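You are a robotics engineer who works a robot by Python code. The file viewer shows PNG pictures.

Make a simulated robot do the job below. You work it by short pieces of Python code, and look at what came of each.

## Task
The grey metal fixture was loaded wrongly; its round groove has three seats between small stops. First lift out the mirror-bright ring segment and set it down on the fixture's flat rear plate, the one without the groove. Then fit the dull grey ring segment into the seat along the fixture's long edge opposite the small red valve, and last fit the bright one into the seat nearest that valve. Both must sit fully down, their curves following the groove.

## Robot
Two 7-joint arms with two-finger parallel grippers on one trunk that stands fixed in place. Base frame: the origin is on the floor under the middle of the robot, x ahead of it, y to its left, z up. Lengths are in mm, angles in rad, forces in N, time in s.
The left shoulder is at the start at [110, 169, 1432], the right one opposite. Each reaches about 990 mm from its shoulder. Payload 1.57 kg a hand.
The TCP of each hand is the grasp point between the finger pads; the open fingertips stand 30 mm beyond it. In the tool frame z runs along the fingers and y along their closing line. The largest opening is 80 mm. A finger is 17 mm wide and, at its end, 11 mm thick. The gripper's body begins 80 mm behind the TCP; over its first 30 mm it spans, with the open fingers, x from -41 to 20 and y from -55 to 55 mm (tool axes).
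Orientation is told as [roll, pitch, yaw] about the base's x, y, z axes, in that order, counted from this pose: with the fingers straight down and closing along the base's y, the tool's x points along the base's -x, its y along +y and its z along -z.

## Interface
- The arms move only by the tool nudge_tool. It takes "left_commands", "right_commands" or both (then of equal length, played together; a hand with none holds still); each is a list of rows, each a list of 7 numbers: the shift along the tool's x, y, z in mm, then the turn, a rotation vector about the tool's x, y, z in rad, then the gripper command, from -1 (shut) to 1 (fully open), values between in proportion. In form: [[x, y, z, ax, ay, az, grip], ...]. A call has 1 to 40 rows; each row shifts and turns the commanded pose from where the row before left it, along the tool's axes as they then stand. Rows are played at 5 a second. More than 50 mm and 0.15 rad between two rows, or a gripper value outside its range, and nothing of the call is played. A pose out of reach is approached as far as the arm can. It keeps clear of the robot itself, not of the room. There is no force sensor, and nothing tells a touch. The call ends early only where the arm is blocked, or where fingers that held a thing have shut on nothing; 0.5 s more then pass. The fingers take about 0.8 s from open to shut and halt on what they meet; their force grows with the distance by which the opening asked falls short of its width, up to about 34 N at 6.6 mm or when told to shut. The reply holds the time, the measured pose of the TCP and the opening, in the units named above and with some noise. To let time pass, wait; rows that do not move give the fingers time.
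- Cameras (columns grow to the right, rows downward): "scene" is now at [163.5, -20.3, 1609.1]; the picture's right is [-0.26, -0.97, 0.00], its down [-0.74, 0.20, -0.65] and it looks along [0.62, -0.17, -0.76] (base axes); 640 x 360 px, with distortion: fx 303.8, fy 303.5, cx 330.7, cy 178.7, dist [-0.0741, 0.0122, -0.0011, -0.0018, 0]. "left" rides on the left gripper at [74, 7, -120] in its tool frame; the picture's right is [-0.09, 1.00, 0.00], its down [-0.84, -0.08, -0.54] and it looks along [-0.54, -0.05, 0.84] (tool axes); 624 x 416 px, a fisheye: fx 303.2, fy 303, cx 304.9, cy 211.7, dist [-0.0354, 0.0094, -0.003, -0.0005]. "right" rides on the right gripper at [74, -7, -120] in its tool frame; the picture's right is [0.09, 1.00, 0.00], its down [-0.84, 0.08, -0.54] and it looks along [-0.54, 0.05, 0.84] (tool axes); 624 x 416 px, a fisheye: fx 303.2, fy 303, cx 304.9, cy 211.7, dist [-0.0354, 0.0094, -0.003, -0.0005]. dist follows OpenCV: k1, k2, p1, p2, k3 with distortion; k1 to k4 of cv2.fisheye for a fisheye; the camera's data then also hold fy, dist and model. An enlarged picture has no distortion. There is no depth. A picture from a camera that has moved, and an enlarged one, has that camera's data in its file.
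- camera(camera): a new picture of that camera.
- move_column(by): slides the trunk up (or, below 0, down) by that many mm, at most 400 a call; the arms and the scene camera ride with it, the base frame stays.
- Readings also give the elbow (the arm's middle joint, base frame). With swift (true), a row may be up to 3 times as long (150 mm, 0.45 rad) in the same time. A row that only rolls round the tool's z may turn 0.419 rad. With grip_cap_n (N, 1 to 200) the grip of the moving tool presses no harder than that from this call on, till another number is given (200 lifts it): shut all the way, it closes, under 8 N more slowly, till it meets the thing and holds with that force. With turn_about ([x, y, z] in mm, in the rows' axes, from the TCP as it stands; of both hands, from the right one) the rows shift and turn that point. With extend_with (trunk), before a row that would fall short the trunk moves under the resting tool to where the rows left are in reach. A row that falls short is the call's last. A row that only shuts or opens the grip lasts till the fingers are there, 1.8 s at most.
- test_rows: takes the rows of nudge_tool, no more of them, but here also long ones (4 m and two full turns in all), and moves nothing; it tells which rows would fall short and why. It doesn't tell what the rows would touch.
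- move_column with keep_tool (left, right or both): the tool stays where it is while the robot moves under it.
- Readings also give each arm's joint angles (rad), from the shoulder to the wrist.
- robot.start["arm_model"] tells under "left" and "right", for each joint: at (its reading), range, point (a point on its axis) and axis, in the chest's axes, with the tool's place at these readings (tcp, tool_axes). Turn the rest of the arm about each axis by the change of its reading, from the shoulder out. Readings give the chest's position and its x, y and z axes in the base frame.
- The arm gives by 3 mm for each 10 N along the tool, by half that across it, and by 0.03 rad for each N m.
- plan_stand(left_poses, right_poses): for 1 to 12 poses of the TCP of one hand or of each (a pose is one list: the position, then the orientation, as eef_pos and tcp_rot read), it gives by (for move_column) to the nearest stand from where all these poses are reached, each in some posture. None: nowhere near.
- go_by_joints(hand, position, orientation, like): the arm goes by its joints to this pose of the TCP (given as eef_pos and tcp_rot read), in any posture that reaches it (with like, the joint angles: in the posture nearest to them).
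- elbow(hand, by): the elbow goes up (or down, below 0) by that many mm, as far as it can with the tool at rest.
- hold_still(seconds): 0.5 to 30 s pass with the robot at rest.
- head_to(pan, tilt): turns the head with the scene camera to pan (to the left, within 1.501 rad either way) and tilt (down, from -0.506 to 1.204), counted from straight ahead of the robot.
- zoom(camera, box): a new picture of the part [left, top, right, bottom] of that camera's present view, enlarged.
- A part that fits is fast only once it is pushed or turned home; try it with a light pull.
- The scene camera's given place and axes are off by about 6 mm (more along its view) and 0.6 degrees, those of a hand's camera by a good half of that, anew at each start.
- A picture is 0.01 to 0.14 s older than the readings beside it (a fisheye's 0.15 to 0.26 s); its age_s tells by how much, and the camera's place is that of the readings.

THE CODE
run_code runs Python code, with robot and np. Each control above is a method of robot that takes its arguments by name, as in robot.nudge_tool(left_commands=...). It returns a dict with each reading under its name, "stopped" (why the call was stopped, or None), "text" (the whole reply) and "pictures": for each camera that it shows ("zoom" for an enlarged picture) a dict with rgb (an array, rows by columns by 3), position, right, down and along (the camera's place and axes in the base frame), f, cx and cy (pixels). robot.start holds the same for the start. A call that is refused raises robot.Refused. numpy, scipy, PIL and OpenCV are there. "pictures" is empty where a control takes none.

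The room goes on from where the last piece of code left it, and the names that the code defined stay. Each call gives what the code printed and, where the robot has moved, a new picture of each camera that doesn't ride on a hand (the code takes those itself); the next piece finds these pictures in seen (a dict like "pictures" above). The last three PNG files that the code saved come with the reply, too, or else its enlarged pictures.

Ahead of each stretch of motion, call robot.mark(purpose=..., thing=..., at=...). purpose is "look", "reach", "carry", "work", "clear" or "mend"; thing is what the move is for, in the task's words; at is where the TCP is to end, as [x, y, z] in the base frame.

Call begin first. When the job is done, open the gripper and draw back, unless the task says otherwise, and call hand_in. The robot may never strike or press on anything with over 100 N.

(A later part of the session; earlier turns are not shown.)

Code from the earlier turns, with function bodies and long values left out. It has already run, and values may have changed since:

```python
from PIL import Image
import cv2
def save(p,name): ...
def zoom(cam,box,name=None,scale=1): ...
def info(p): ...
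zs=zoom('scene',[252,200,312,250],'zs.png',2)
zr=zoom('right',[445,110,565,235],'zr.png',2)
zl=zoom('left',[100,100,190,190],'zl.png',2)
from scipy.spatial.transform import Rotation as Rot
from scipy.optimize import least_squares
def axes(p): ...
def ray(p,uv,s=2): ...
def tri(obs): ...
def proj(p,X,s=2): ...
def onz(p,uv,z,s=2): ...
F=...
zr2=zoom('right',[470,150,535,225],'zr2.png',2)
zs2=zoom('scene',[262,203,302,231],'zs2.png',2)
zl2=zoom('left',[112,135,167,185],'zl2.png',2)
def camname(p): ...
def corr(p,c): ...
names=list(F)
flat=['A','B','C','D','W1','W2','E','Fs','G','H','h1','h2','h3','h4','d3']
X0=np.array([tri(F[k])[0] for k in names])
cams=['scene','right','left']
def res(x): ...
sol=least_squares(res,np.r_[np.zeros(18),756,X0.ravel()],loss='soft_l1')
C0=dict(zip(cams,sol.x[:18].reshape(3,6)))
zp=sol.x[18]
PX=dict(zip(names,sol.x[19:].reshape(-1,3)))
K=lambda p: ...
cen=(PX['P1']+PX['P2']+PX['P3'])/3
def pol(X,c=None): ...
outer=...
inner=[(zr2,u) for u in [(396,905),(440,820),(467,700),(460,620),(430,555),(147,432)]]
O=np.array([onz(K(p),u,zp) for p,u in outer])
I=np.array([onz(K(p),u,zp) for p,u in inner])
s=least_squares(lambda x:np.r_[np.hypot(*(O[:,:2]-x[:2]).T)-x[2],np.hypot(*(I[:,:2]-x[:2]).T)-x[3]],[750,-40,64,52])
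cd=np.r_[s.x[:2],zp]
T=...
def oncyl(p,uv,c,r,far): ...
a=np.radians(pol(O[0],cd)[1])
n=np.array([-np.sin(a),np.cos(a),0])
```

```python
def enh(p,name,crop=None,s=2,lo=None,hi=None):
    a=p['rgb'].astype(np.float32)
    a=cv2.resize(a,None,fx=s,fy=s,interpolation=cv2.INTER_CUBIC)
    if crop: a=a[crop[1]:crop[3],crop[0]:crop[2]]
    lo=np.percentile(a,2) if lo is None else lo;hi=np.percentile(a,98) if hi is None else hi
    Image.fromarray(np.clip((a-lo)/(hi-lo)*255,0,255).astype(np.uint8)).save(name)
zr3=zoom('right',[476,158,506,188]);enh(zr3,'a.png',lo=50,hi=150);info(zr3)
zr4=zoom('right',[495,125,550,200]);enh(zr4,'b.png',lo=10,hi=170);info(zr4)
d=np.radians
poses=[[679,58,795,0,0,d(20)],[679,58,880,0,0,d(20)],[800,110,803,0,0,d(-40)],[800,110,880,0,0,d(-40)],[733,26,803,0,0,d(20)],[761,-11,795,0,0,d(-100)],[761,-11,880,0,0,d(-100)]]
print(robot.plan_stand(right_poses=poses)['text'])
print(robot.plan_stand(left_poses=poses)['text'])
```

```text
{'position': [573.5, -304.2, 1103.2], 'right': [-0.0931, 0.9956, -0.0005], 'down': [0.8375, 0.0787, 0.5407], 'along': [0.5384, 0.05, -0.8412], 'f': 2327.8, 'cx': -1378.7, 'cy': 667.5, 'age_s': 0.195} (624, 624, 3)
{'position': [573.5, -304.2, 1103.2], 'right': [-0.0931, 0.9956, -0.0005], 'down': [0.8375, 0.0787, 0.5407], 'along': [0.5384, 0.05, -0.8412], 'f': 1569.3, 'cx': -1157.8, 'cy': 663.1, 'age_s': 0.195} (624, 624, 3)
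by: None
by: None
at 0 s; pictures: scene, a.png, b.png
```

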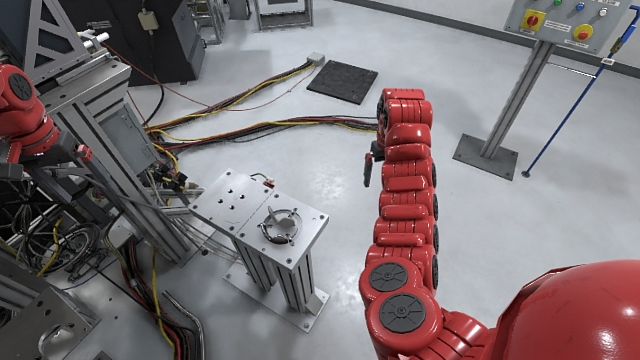

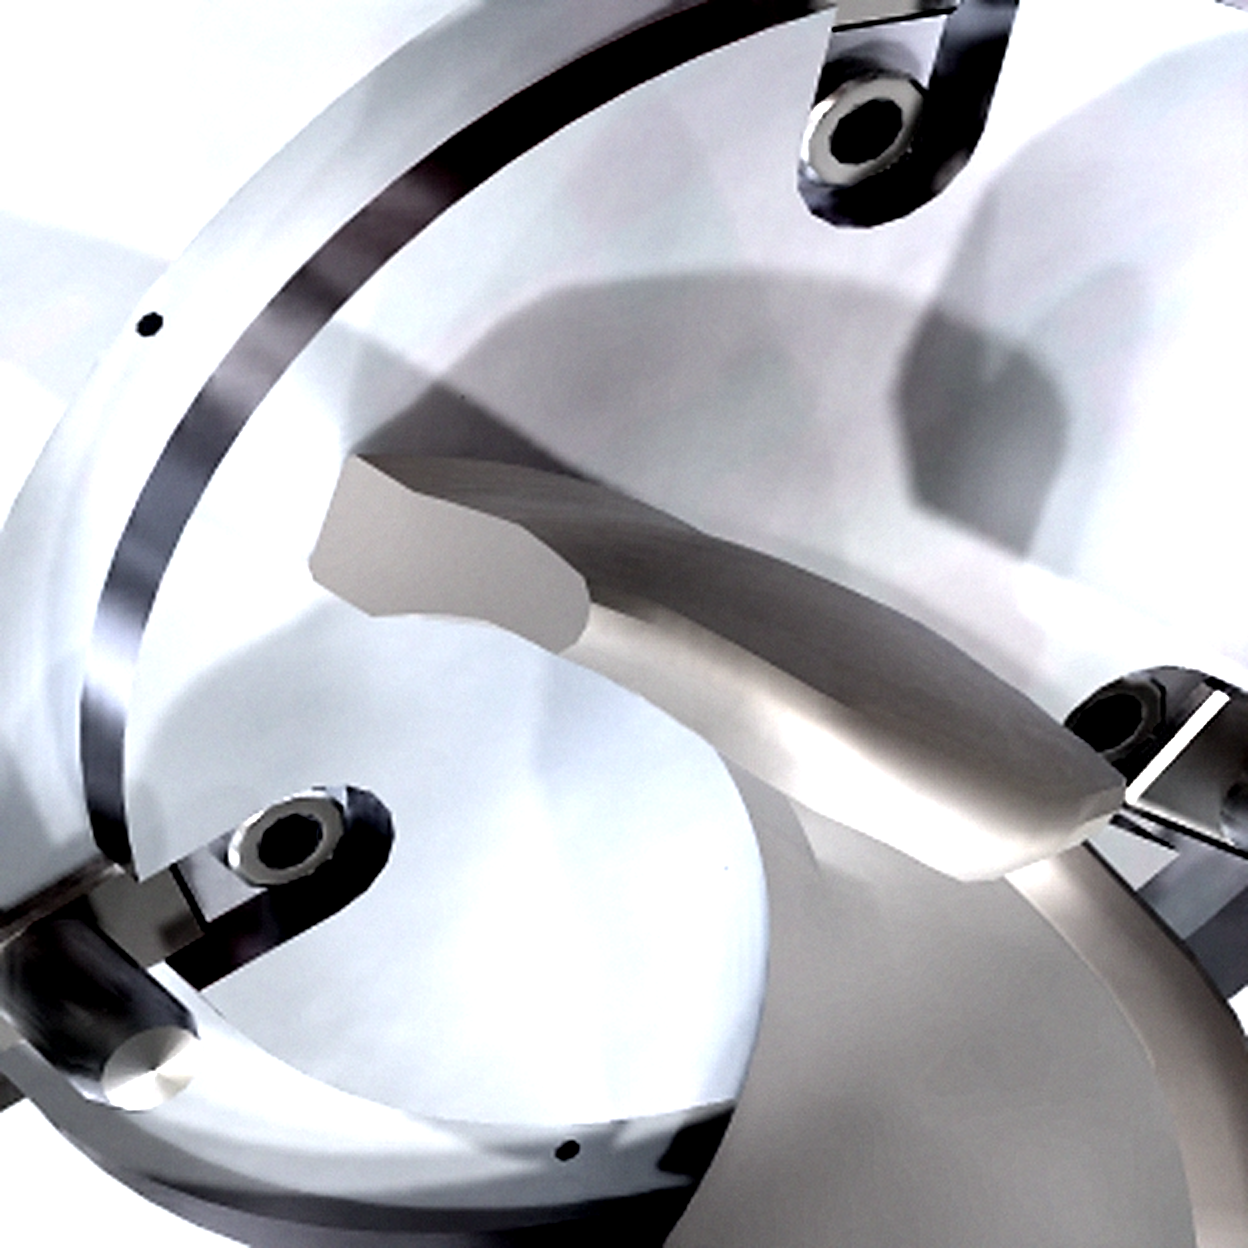

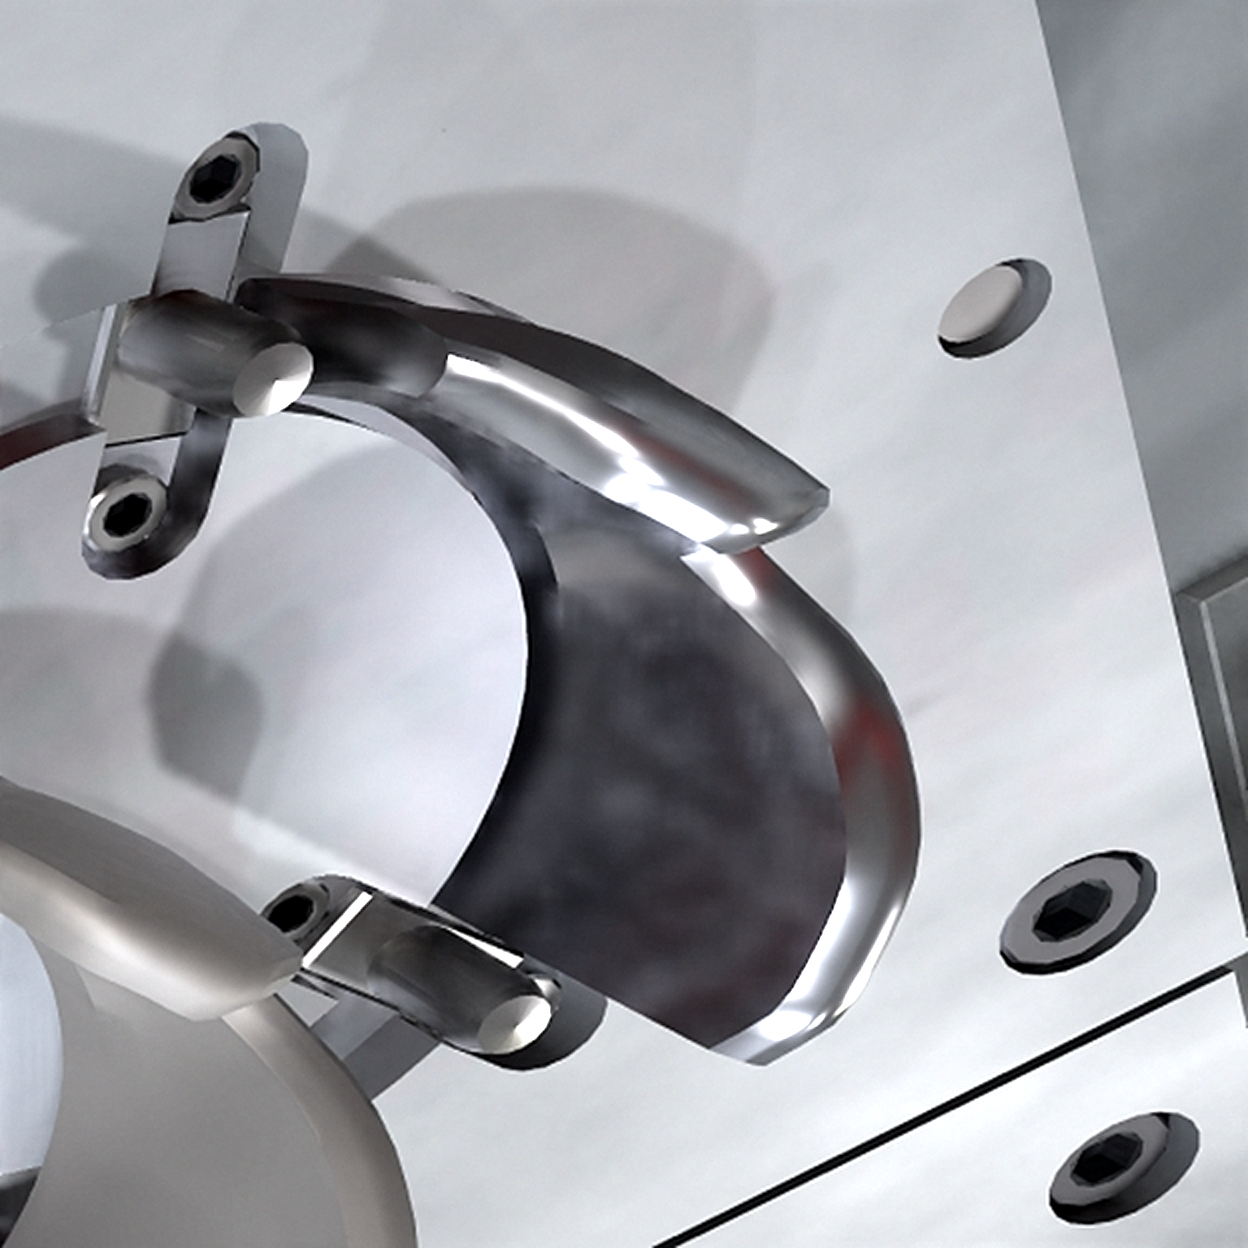

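```python
for P in poses+[[760,120,803,0,0,d(-40)],[780,90,803,0,0,d(-40)],[780,90,870,0,0,d(-40)],[750,150,803,0,0,d(20)]]:
    print(np.array(P),robot.plan_stand(right_poses=[P])['text'],robot.plan_stand(left_poses=[P])['text'])
AM=robot.start['arm_model']
def fk(hand,q):
    m=AM[hand];Rm=np.eye(3);t=np.zeros(3);pts=[]
    for i in range(7):
        ax=np.array(m['axis'][i]);pt=np.array(m['point'][i]);pts.append(Rm@pt+t)
        Ri=Rot.from_rotvec(ax*(q[i]-m['at'][i])).as_matrix()
        t=Rm@(pt-Ri@pt)+t;Rm=Rm@Ri
    return Rm@np.array(m['tcp'])+t,Rm@np.array(m['tool_axes']).T,np.array(pts)
R0=np.diag([-1.,1,-1])
def Rof(rpy): return Rot.from_euler('xyz',rpy).as_matrix()@R0
def rpyof(R): return Rot.from_matrix(R@R0).as_euler('xyz')
def ik(hand,pos,R,chest,q0=None):
    m=AM[hand];lo,hi=np.array(m['range']).T
    q0=np.clip(m['at'] if q0 is None else q0,lo+1e-3,hi-1e-3)
    def f(q):
        p,Rq,_=fk(hand,q);return np.r_[p+chest-pos,300*Rot.from_matrix(Rq@R.T).as_rotvec(),0.5*(q-q0)]
    s=least_squares(f,q0,bounds=(lo,hi));return s.x,np.linalg.norm(s.fun[:6])
for hand in ['right','left']:
  for dz in [0,-100,-200,-300,-400]:
    print(hand,dz,np.array([ik(hand,np.array(P[:3]),Rof(P[3:]),np.array([5.1,.7,1346.4+dz]))[1] for P in poses]))
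```

```text
[679.    58.   795.     0.     0.     0.35] by: -300.0 by: -200.0
[679.    58.   880.     0.     0.     0.35] by: -200.0 by: -200.0
[800.  110.  803.    0.    0.   -0.7] by: None by: None
[800.  110.  880.    0.    0.   -0.7] by: None by: None
[733.    26.   803.     0.     0.     0.35] by: None by: None
[761.   -11.   795.     0.     0.    -1.75] by: None by: None
[761.   -11.   880.     0.     0.    -1.75] by: None by: None
[760.  120.  803.    0.    0.   -0.7] by: None by: None
[780.   90.  803.    0.    0.   -0.7] by: None by: None
[780.   90.  870.    0.    0.   -0.7] by: None by: None
[750.   150.   803.     0.     0.     0.35] by: None by: None
right 0 [ 68.    42.93 169.79 149.53  96.62 112.8   88.86]
right -100 [ 39.6   27.07 144.97 134.78  70.28  85.68  73.66]
right -200 [ 25.98  26.69 133.26 133.17  58.21  72.6   72.58]
right -300 [ 28.29  45.21 134.63 144.33  60.63  73.63  86.6 ]
right -400 [ 49.44  79.24 148.63 167.97  79.78  90.1  115.78]
left 0 [ 27.16   0.   109.69  84.65  68.66  99.57  71.08]
left -100 [ 0.    0.   78.75 64.45 36.32 67.1  50.62]
left -200 [ 0.    0.   61.8  58.43 18.63 48.79 44.58]
left -300 [ 0.    0.   59.05 67.38 16.4  44.92 54.5 ]
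left -400 [ 0.   60.21 71.85 92.56 33.37 57.53 81.17]
at 0 s; pictures: scene
```

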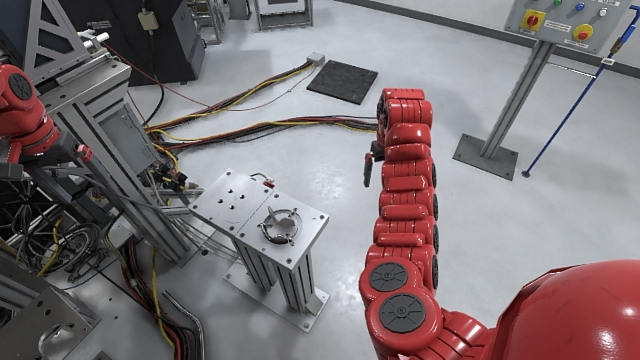

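```python
p=K(zr3)
a=np.radians(157);n=np.array([-np.sin(a),np.cos(a),0])
for uv in [(590,478),(640,500),(700,529),(780,556),(850,588),(920,622),(1000,683),(1060,732),(1118,783),(1125,810),(1070,850),(970,882)]:
    o,dd=ray(p,uv);t=(cd-o)@n/(dd@n);print('sec157',pol(o+t*dd,cd))
def gpose(c,theta,r,ztip,lean,sense=-1):
    # fingers lean along the tangent (sense -1: clockwise); returns TCP and tool axes
    th=np.radians(theta);tau=th+sense*np.pi/2
    R=Rof([0,-np.radians(lean),tau])
    tip=np.array([c[0]+r*np.cos(th),c[1]+r*np.sin(th),ztip])
    return tip-30*R[:,2],R
rng=np.random.default_rng(0)
def ikm(hand,pos,R,chest,n=6):
    lo,hi=np.array(AM[hand]['range']).T
    best=ik(hand,pos,R,chest)
    for i in range(n):
        if best[1]<.5:break
        b=ik(hand,pos,R,chest,rng.uniform(lo,hi)*.7)
        if b[1]<best[1]:best=b
    return best
def wd(hand,pos,R,dz):
    w=pos-215*R[:,2];sh=np.array([110,169 if hand=='left' else -169,1432+dz]);return np.hypot(*(w-sh)[:2]),w[2]-sh[2]
for lean in [15,22,30]:
  G=[gpose(cen,163,62,775,lean),gpose([770,110],100,62,783,lean),gpose([770,110],100,62,850,lean),gpose(cd,163,62,783,lean),gpose(cd,105,62,780,lean),gpose(cen,105,62,772,lean),gpose(cen,43,62,775,lean)]
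  for dz in [0,-100,-200,-280]:
    print(lean,dz,np.array([ikm('left',P,R,np.array([5.1,.7,1346.4+dz]))[1] for P,R in G]))
  print(np.array([wd('left',P,R,0) for P,R in G]).T)
```

```text
sec157 [ 62.2  157.   -15.59]
sec157 [ 62.83 157.    -9.61]
sec157 [ 63.42 157.    -2.42]
sec157 [ 64.86 157.     5.89]
sec157 [ 65.59 157.    13.53]
sec157 [ 66.17 157.    21.04]
sec157 [ 65.58 157.    30.88]
sec157 [ 64.97 157.    38.21]
sec157 [ 64.21 157.    45.3 ]
sec157 [ 62.99 157.    47.54]
sec157 [ 58.92 157.    46.89]
sec157 [ 53.54 157.    42.88]
15 0 [ 9.16 29.82  4.3  52.05 32.92  0.   41.21]
15 -100 [ 0.    0.    0.   19.48  0.01  0.    5.39]
15 -200 [0.   0.   0.   1.63 0.   0.   0.  ]
15 -280 [0.   0.   0.   0.01 0.   0.   0.  ]
[[ 554.42  586.85  586.85  616.99  588.83  528.05  597.65]
 [-420.35 -412.35 -345.35 -412.35 -415.35 -423.35 -420.35]]
22 0 [16.78 12.88  0.   59.27 19.39  0.   29.57]
22 -100 [ 0.    0.    0.   25.76  0.    0.    0.  ]
22 -200 [0.   0.   0.   6.66 0.   0.   0.  ]
22 -280 [0.   0.   0.   2.15 0.   0.   0.  ]
[[ 557.86  559.02  559.02  620.74  564.59  503.38  575.95]
 [-429.84 -421.84 -354.84 -421.84 -424.84 -432.84 -429.84]]
30 0 [28.44  0.    0.   70.16  8.14  0.   20.52]
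30 -100 [ 0.    0.    0.   35.26  0.    0.01  0.  ]
30 -200 [ 0.    0.    0.   14.27  0.    0.01  0.  ]
30 -280 [0.   0.   0.   7.93 0.   0.   0.  ]
[[ 563.17  528.94  528.94  626.23  538.79  477.13  553.13]
 [-444.82 -436.82 -369.82 -436.82 -439.82 -447.82 -444.82]]
at 0 s; pictures: none, as the robot has not moved
```

```python
za=zoom('scene',[0,180,240,360],'a.png',2);zb=zoom('left',[380,0,600,200],'b.png',2)
zlw=zoom('left',[85,65,300,260],'c.png',2)
```

```text
at 0 s; pictures: a.png, b.png, c.png
```

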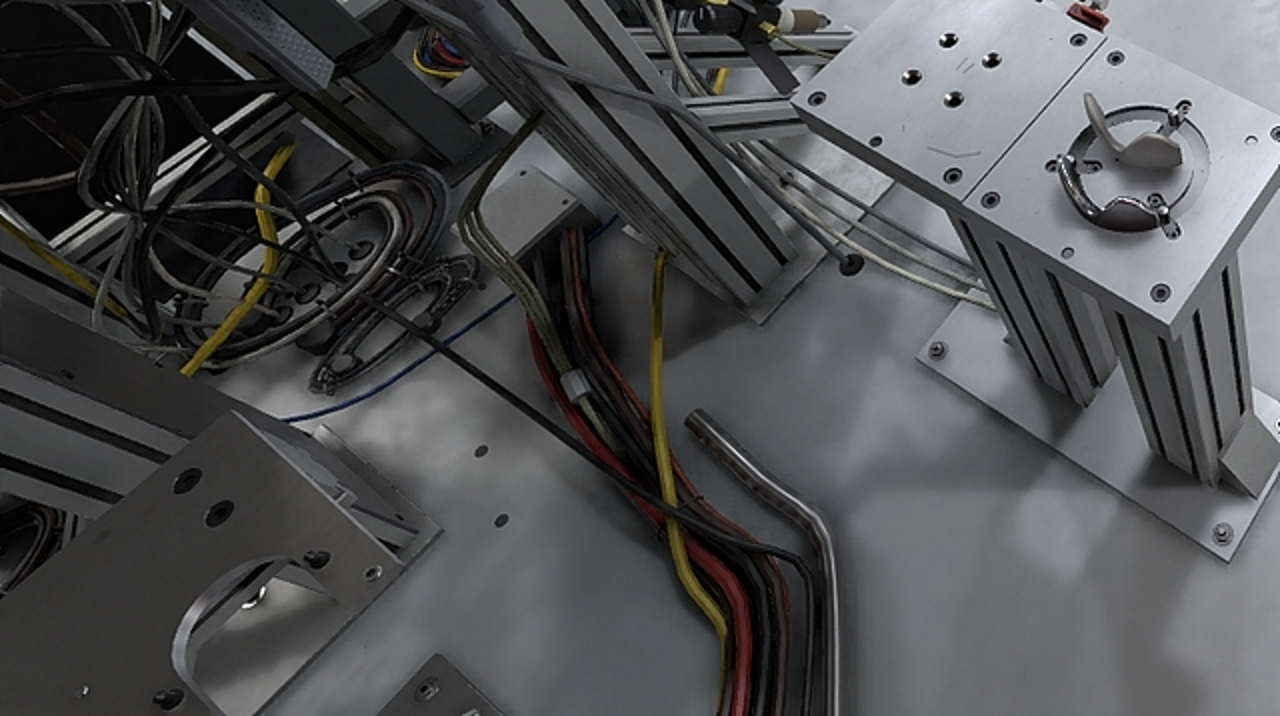

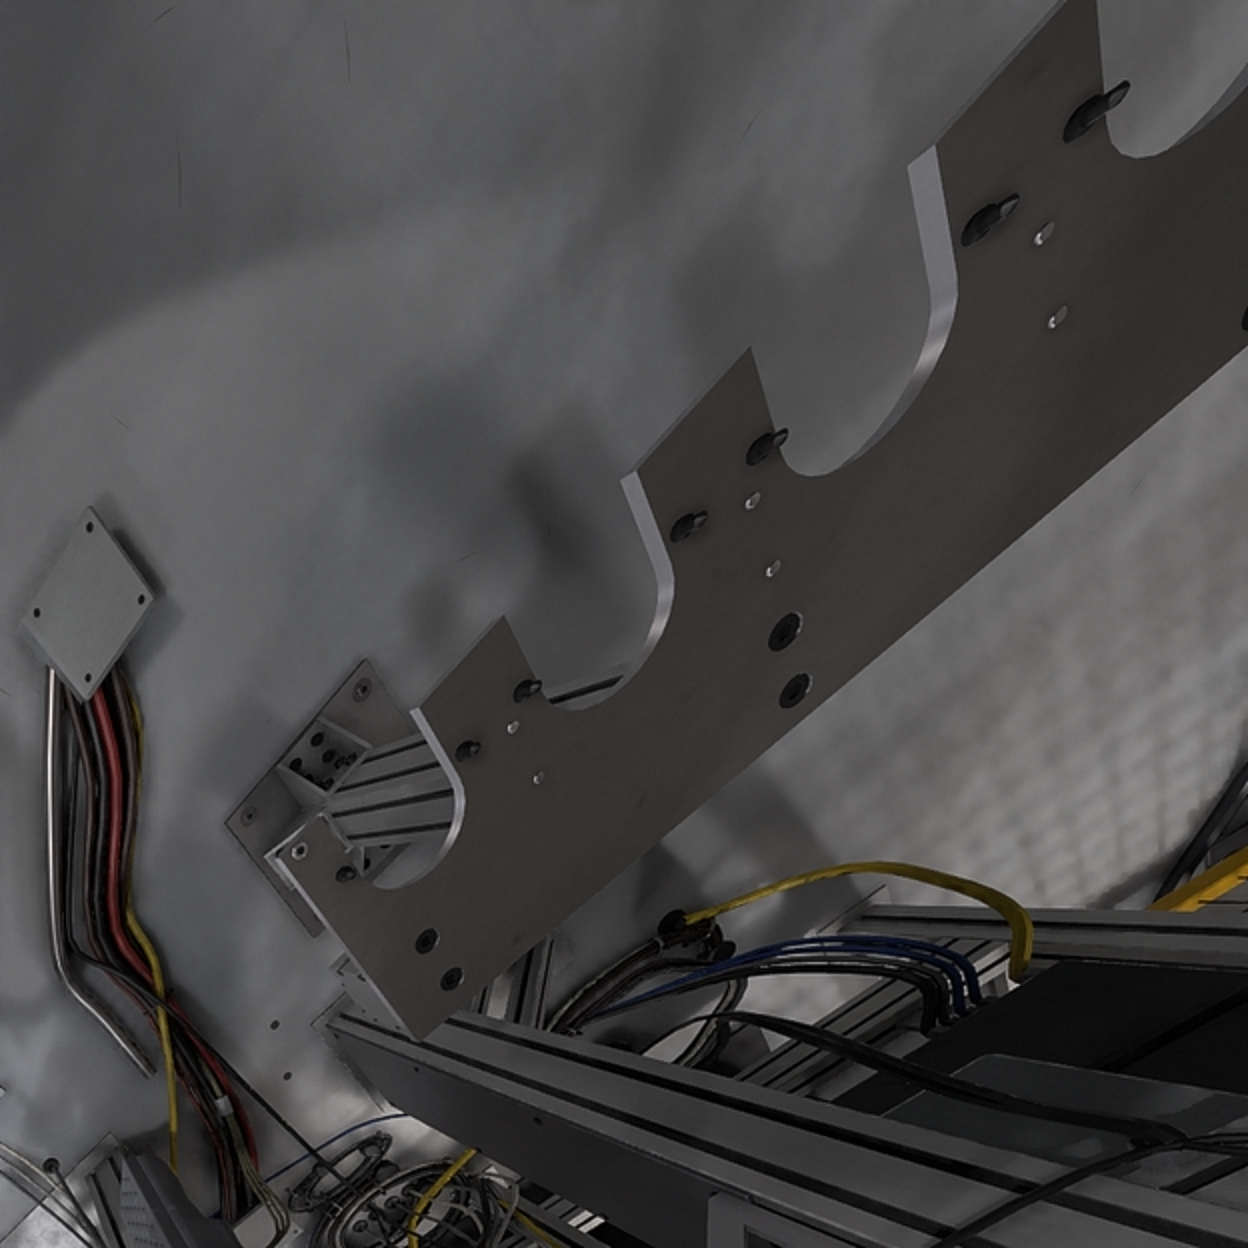

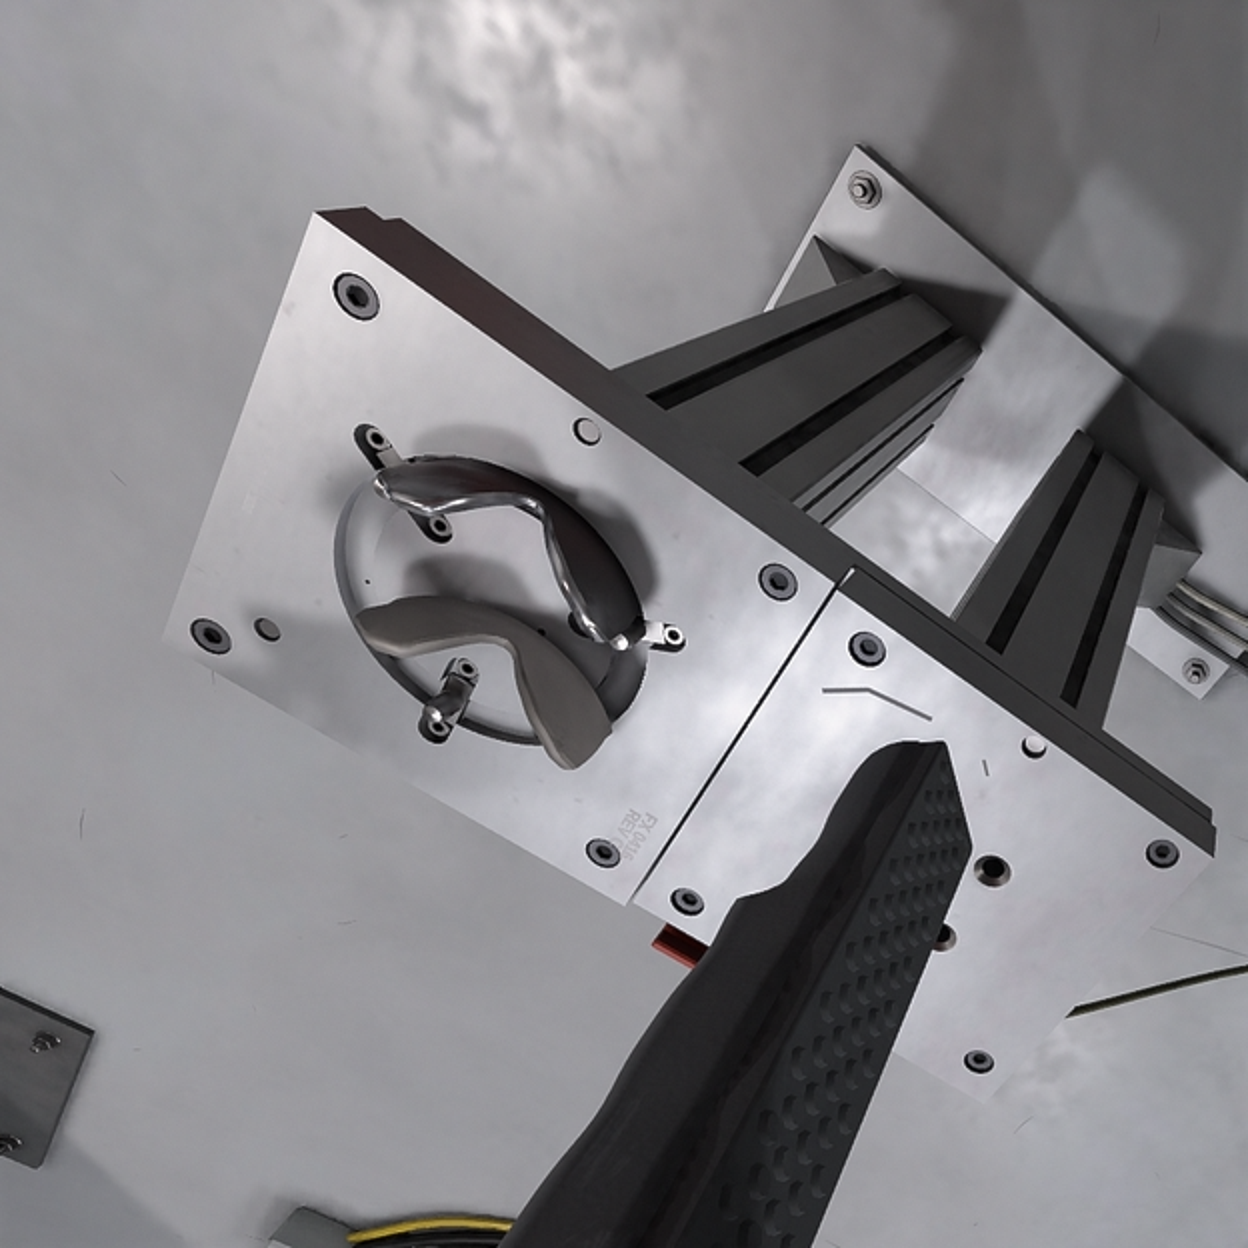

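```python
print(tri([(K(za),(407,567)),(K(zb),(274,853))]),tri([(K(za),(234,411)),(K(zb),(417,1041))]))
S=robot.start
Pl=np.array(S['left_eef_pos']);Rl=Rof(S['left_tcp_rot'])
for uv in [(922,760),(945,742),(972,848),(900,1040),(820,1230),(700,1230),(830,940)]:
    o,dd=ray(zlw,uv);o=Rl.T@(o-Pl);dd=Rl.T@dd;t=(-40-o[1])/dd[1];print(o+t*dd)
def rows_from(P0,R0_,seq):
    rows=[];P,R=np.array(P0,float),R0_
    for Pn,Rn,g in seq:
        rows.append([*(R.T@(Pn-P)),*Rot.from_matrix(R.T@Rn).as_rotvec(),g]);P,R=np.array(Pn,float),Rn
    return [[float(v) for v in r] for r in rows]
def bez(ctrl,t):
    c=np.array(ctrl,float)
    while len(c)>1:c=c[:-1]*(1-t)+c[1:]*t
    return c[0]
ss=lambda t:(lambda u:u*u*(3-2*u))(np.clip(t,0,1))
def slerp(Ra,Rb,t): return Ra@Rot.from_rotvec(t*Rot.from_matrix(Ra.T@Rb).as_rotvec()).as_matrix()
def curve(ctrl,Ra,Rb,ga,gb,n,rw=(0,1),gw=(0,1)):
    ts=np.linspace(0,1,400);pts=np.array([bez(ctrl,t) for t in ts]);L=np.r_[0,np.cumsum(np.linalg.norm(np.diff(pts,axis=0),axis=1))]+ts*1e-6
    out=[]
    for i in range(1,n+1):
        u=i/n;t=np.interp(ss(u)*L[-1],L,ts)
        out.append((bez(ctrl,t),slerp(Ra,Rb,ss((u-rw[0])/(rw[1]-rw[0]))),float(ga+(gb-ga)*np.clip((u-gw[0])/(gw[1]-gw[0]),0,1))))
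    return out
gr=lambda mm:mm/40-1
def cur(r): return np.array(r['left_eef_pos']),Rof(r['left_tcp_rot'])
def show(r): print({k:r[k] for k in ['stopped','time_s','left_eef_pos','left_tcp_rot','left_opening','left_joint angles','left_elbow','right_eef_pos','chest position'] if k in r})
def lim(rows): a=np.array(rows);return np.linalg.norm(a[:,:3],axis=1).max(),np.linalg.norm(a[:,3:6],axis=1).max()
```

```text
(array([548.8 , 623.25, 649.76]), [np.float64(1.7249754951383751), np.float64(1.724975495138369)]) (array([723.94, 801.2 , 647.53]), [np.float64(1.9089403985265012), np.float64(1.9089403985266402)])
[ 15.88 -40.    14.92]
[ 13.61 -40.    25.07]
[ -1.94 -40.    24.92]
[ -3.19 -40.   -15.15]
[ -2.64 -40.   -42.96]
[ 12.47 -40.   -57.04]
[ 15.06 -40.   -22.95]
at 0 s; pictures: none, as the robot has not moved
```

```python
fa=zoom('left',[165,140,270,245],'a.png',2);fb=zoom('left',[335,125,440,230],'b.png',2);info(fa);info(fb)
```

```text
{'position': [545.0, 359.4, 1295.1], 'right': [0.0919, 0.9957, -0.0004], 'down': [0.838, -0.0772, 0.5402], 'along': [0.5378, -0.05, -0.8415], 'f': 1569.3, 'cx': 805.4, 'cy': 424.0, 'age_s': 0.237} (624, 624, 3)
{'position': [545.0, 359.4, 1295.1], 'right': [0.0919, 0.9957, -0.0004], 'down': [0.838, -0.0772, 0.5402], 'along': [0.5378, -0.05, -0.8415], 'f': 1565.8, 'cx': -156.2, 'cy': 511.2, 'age_s': 0.237} (624, 624, 3)
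at 0 s; pictures: a.png, b.png
```

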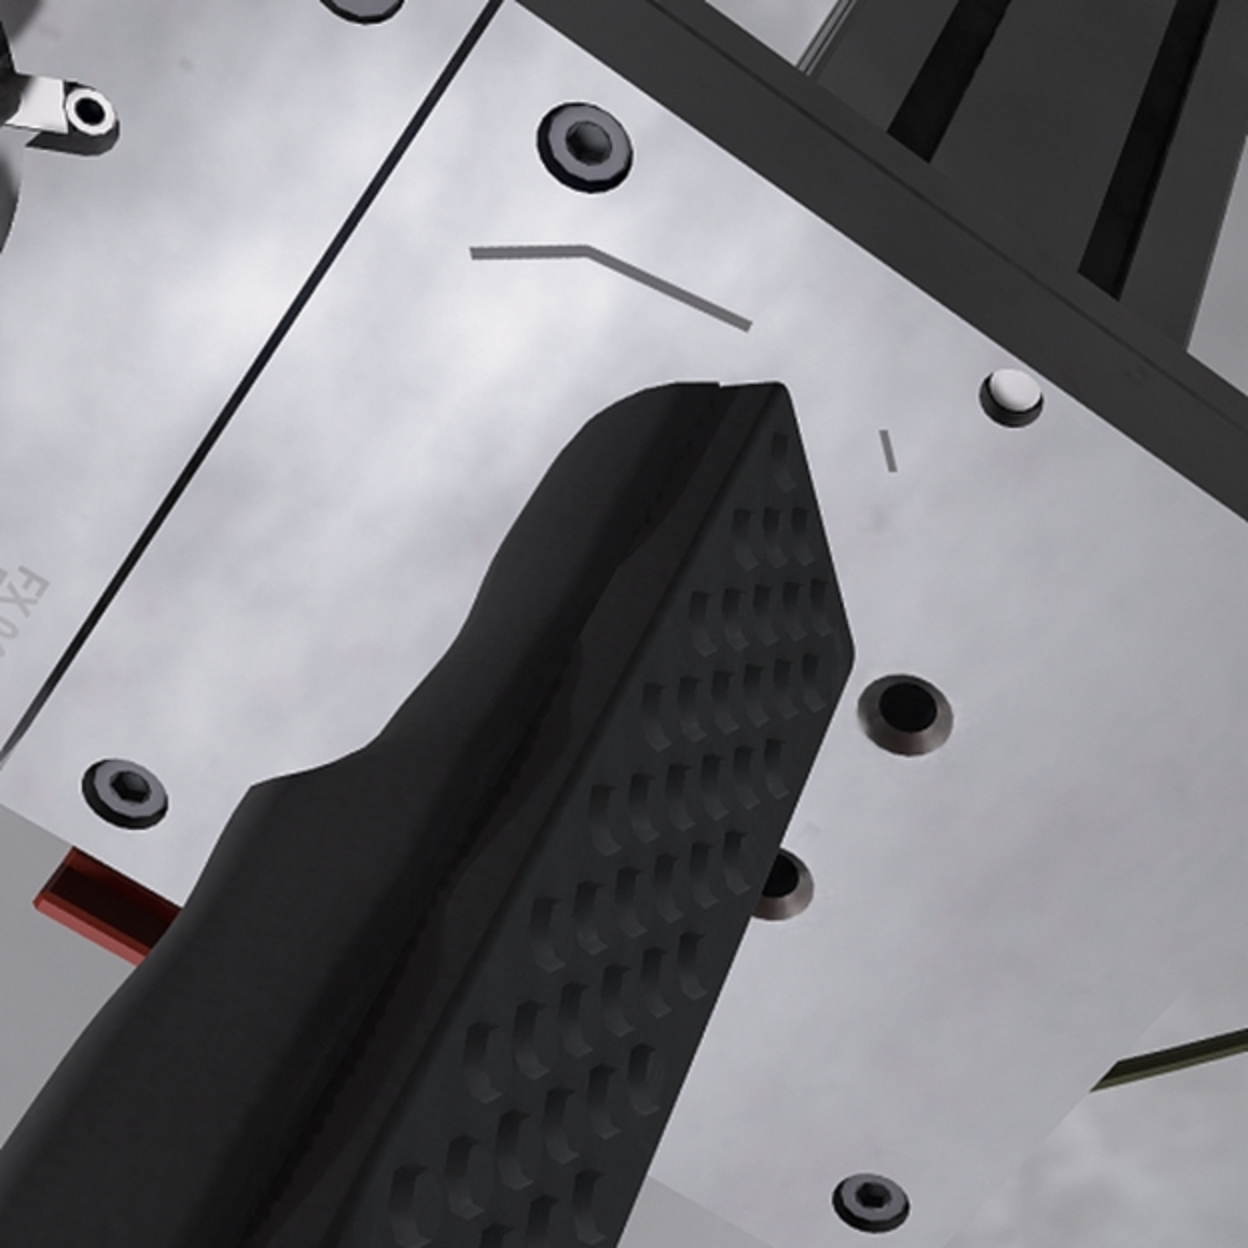

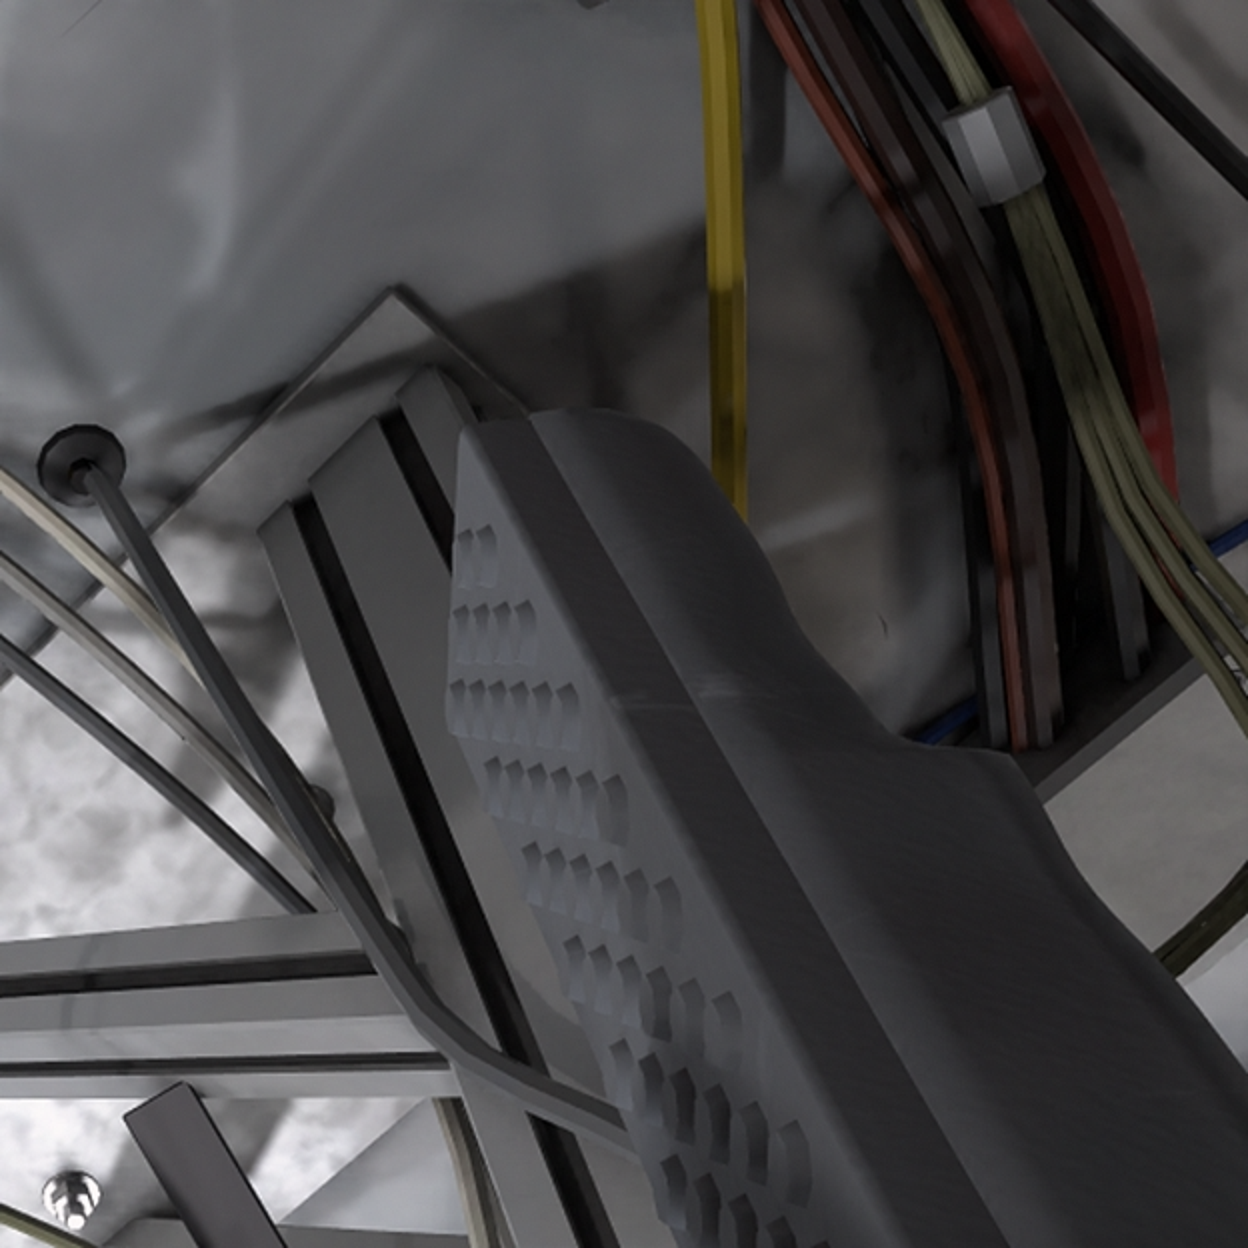

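```python
TIPS=[(fa,(786,382),-1,1),(fa,(855,660),-1,-1),(fb,(461,425),1,1),(fb,(446,718),1,-1)]
for KK in [lambda p:p,K]:
  for i in (0,1):
    o,d1=ray(KK(TIPS[i][0]),TIPS[i][1]);_,d2=ray(KK(TIPS[i+2][0]),TIPS[i+2][1]);o=Rl.T@(o-Pl);d1=Rl.T@d1;d2=Rl.T@d2
    d1/=d1[2];d2/=d2[2];t=79.9/(d2[1]-d1[1]);print(o+t*d1,o+t*d2)
Pg,Rg=gpose(cen,164,62,773,22);print(Pg,rpyof(Rg))
robot.mark(purpose='reach',thing='mirror-bright ring segment',at=[float(v) for v in Pg])
r=robot.move_column(by=-150);show(r)
r_col=r
zl_b=zoom('left',[50,70,190,210],'a.png',2);info(zl_b)
rr=robot.camera(camera='right')['pictures']['right'];save(rr,'b.png')
P,R=cur(r)
Ppre=Pg+[0,0,60]
seq=curve([P,[600,120,1010],Ppre+[0,0,70],Ppre],R,Rg,1,gr(38),18,rw=(0,.95))
rows=rows_from(P,R,seq);print(lim(rows));print(robot.test_rows(left_commands=rows)['text'])
```

```text
[ 13.45 -40.05  25.68] [12.96 39.85 25.68]
[ -2.64 -40.19  25.69] [-3.26 39.71 25.69]
[  9.36 -39.72  28.72] [ 9.18 40.18 28.72]
[ -6.72 -39.78  28.58] [-7.06 40.12 28.58]
[637.34   5.6  800.82] [ 0.   -0.38  1.29]
{'stopped': None, 'time_s': 2.5, 'left_eef_pos': [621.0, 350.8, 1025.0], 'left_tcp_rot': [-0.004, 0.003, 0.001], 'left_opening': 79.9, 'left_joint angles': [1.196, 0.646, -0.525, 0.087, 0.367, -0.693, 0.007], 'left_elbow': [424.3, 351.9, 1240.8], 'right_eef_pos': [647.5, -296.7, 835.0], 'chest position': [4.6, -0.1, 1197.2]}
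{'position': [547.3, 359.1, 1145.2], 'right': [0.0913, 0.9958, -0.0003], 'down': [0.8382, -0.0767, 0.54], 'along': [0.5377, -0.0496, -0.8416], 'f': 668.6, 'cx': 891.5, 'cy': 561.7, 'age_s': 0.22} (624, 624, 3)
(np.float64(34.018038373788364), np.float64(0.11741231149459523))
left hand would fall short: row 5, 6, 7, 8, 9, 10, 11, 12, 13, 14, 15, 16, 17 (row 5: joint 2, 3, 6 at its end (1 is at the shoulder); short by 26.0 mm and 0.087 rad; another posture of the arm reaches the last pose; with extend_with the robot looks for a place from which the rows are in reach)
at 2 s; pictures: scene, a.png, b.png
```

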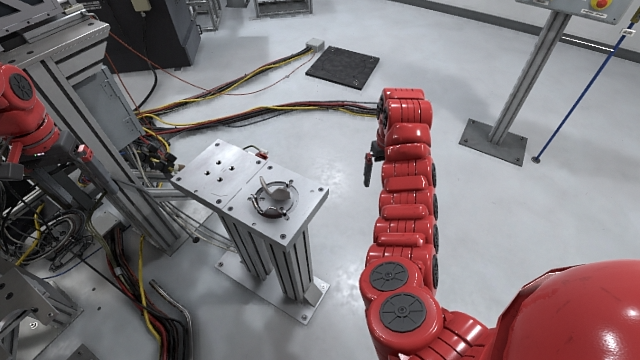

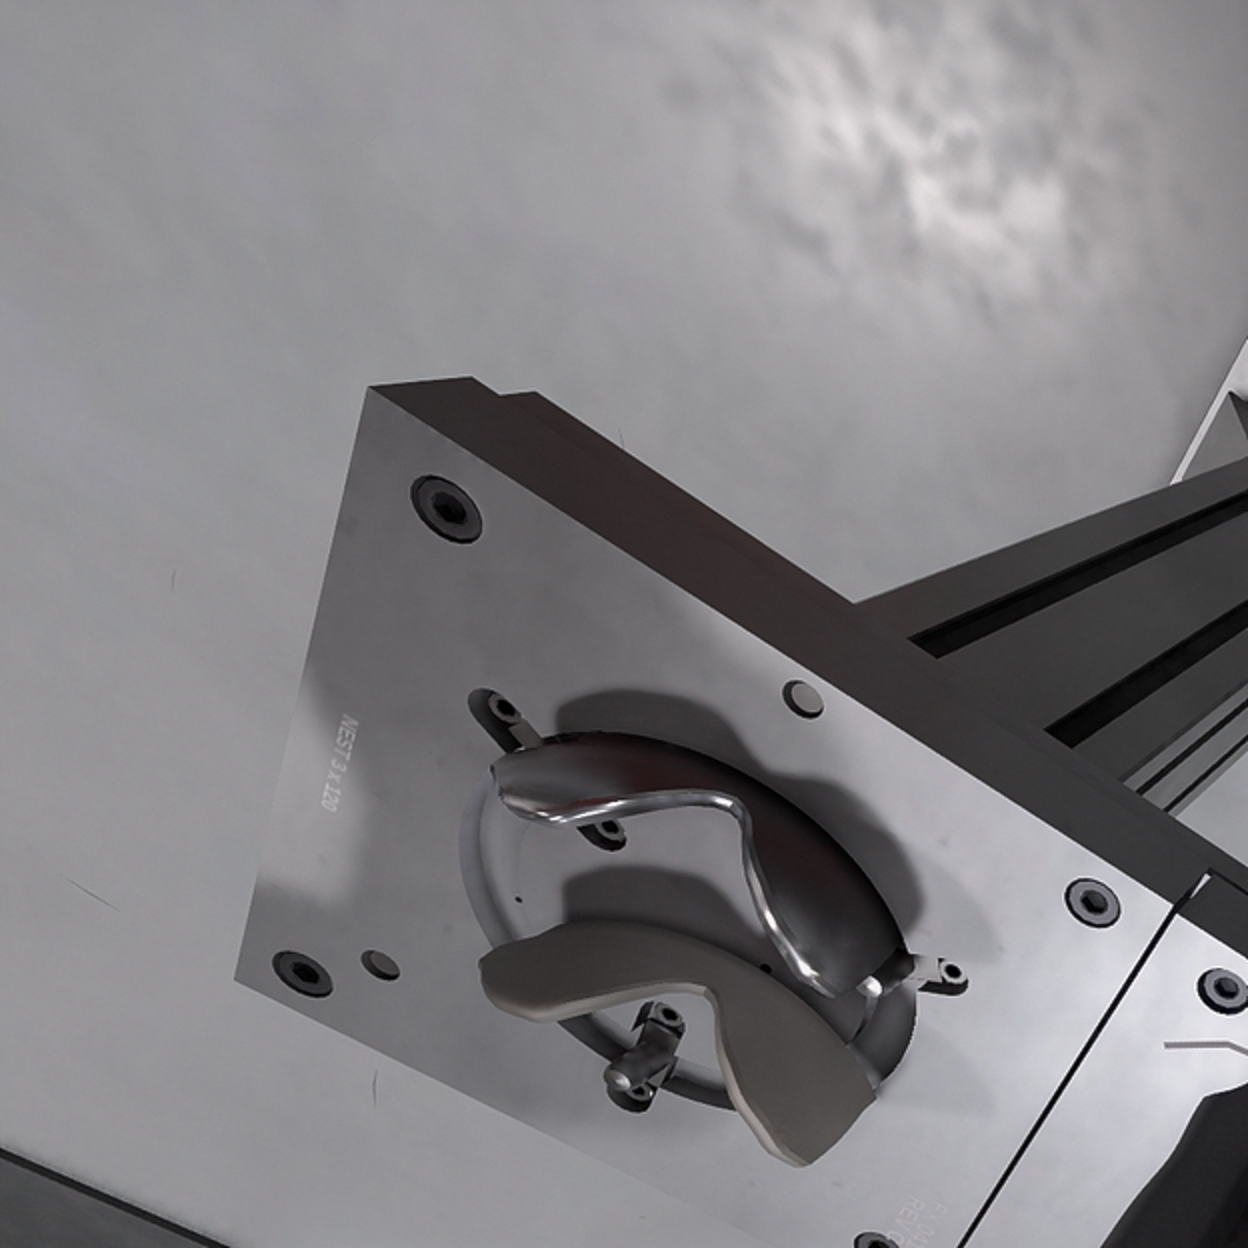

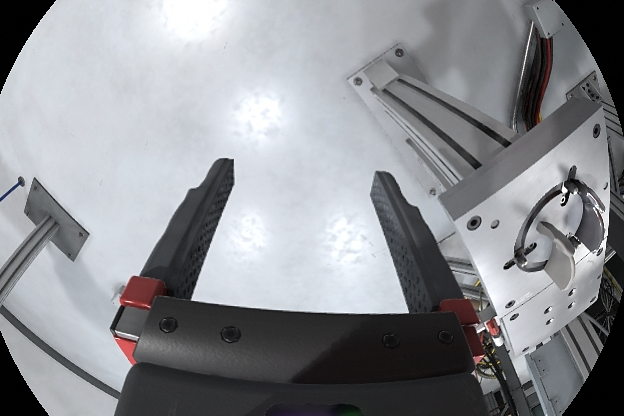

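```python
zl_c=zoom('left',[55,115,160,220],'a.png',2);zr_c=zoom('right',[510,170,620,290],'b.png',2);zs_c=zoom('scene',[218,165,328,227],'c.png',2)
def ecurve(ctrl,ea,eb,ga,gb,n,pw=(0,1),yw=(0,1),gw=(0,1)):
    base=curve(ctrl,np.eye(3),np.eye(3),ga,gb,n,gw=gw);out=[]
    ea=np.array(ea);eb=np.array(eb)
    for i,(Pn,_,g) in enumerate(base):
        u=(i+1)/n;w=np.array([ss(u),ss((u-pw[0])/(pw[1]-pw[0])),ss((u-yw[0])/(yw[1]-yw[0]))])
        out.append((Pn,Rof(ea+(eb-ea)*w),g))
    return out
cands={}
for name,ctrl,pw in [('a',[P,[630,300,930],Ppre+[0,60,30],Ppre],(0,1)),('b',[P,[660,300,930],Ppre+[20,60,30],Ppre],(0,.6)),('c',[P,[680,250,980],Ppre+[20,60,30],Ppre],(0,.5)),('d',[P,[620,330,880],Ppre+[0,100,10],Ppre],(0,1))]:
    seq=ecurve(ctrl,rpyof(R),rpyof(Rg),1,gr(38),18,pw=pw);rows=rows_from(P,R,seq);cands[name]=rows
    print(name,lim(rows),robot.test_rows(left_commands=rows)['text'])
print(ikm('left',Pg,Rg,np.array(r['chest position'])))
```

```text
a (np.float64(32.33598797643037), np.float64(0.11187526626720995)) left hand would fall short: row 5, 6, 7, 8, 9, 10, 11, 12, 13, 14, 15, 16, 17, 18 (row 5: joint 3, 6 at its end (1 is at the shoulder); short by 21.0 mm and 0.07 rad; another posture of the arm reaches the last pose; with extend_with the robot looks for a place from which the rows are in reach)
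b (np.float64(32.64457324030761), np.float64(0.11399226703007545)) left hand would fall short: row 4, 5, 6, 7, 8, 9, 10, 11, 12, 13, 14, 15, 16, 17, 18 (row 4: joint 3, 6 at its end (1 is at the shoulder); short by 7.0 mm and 0.017 rad; another posture of the arm reaches the last pose; with extend_with the robot looks for a place from which the rows are in reach)
c (np.float64(32.321937940857204), np.float64(0.111784341872683)) left hand would fall short: row 4, 5, 6, 7, 8, 9, 10, 11, 12, 13, 14, 15, 16, 17, 18 (row 4: joint 3, 6 at its end (1 is at the shoulder); short by 11.0 mm and 0.052 rad; another posture of the arm reaches the last pose; with extend_with the robot looks for a place from which the rows are in reach)
d (np.float64(34.21009494429064), np.float64(0.11187526626720995)) left hand would fall short: row 5, 6, 7, 8, 9, 10, 11, 12, 13, 14, 15, 16, 17, 18 (row 5: joint 3, 6 at its end (1 is at the shoulder); short by 25.0 mm and 0.07 rad; another posture of the arm reaches the last pose; with extend_with the robot looks for a place from which the rows are in reach)
(array([ 0.04,  0.31, -0.43,  0.24, -0.95, -0.68,  1.58]), np.float64(0.0025662507999193096))
at 2 s; pictures: scene, a.png, b.png, c.png
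```

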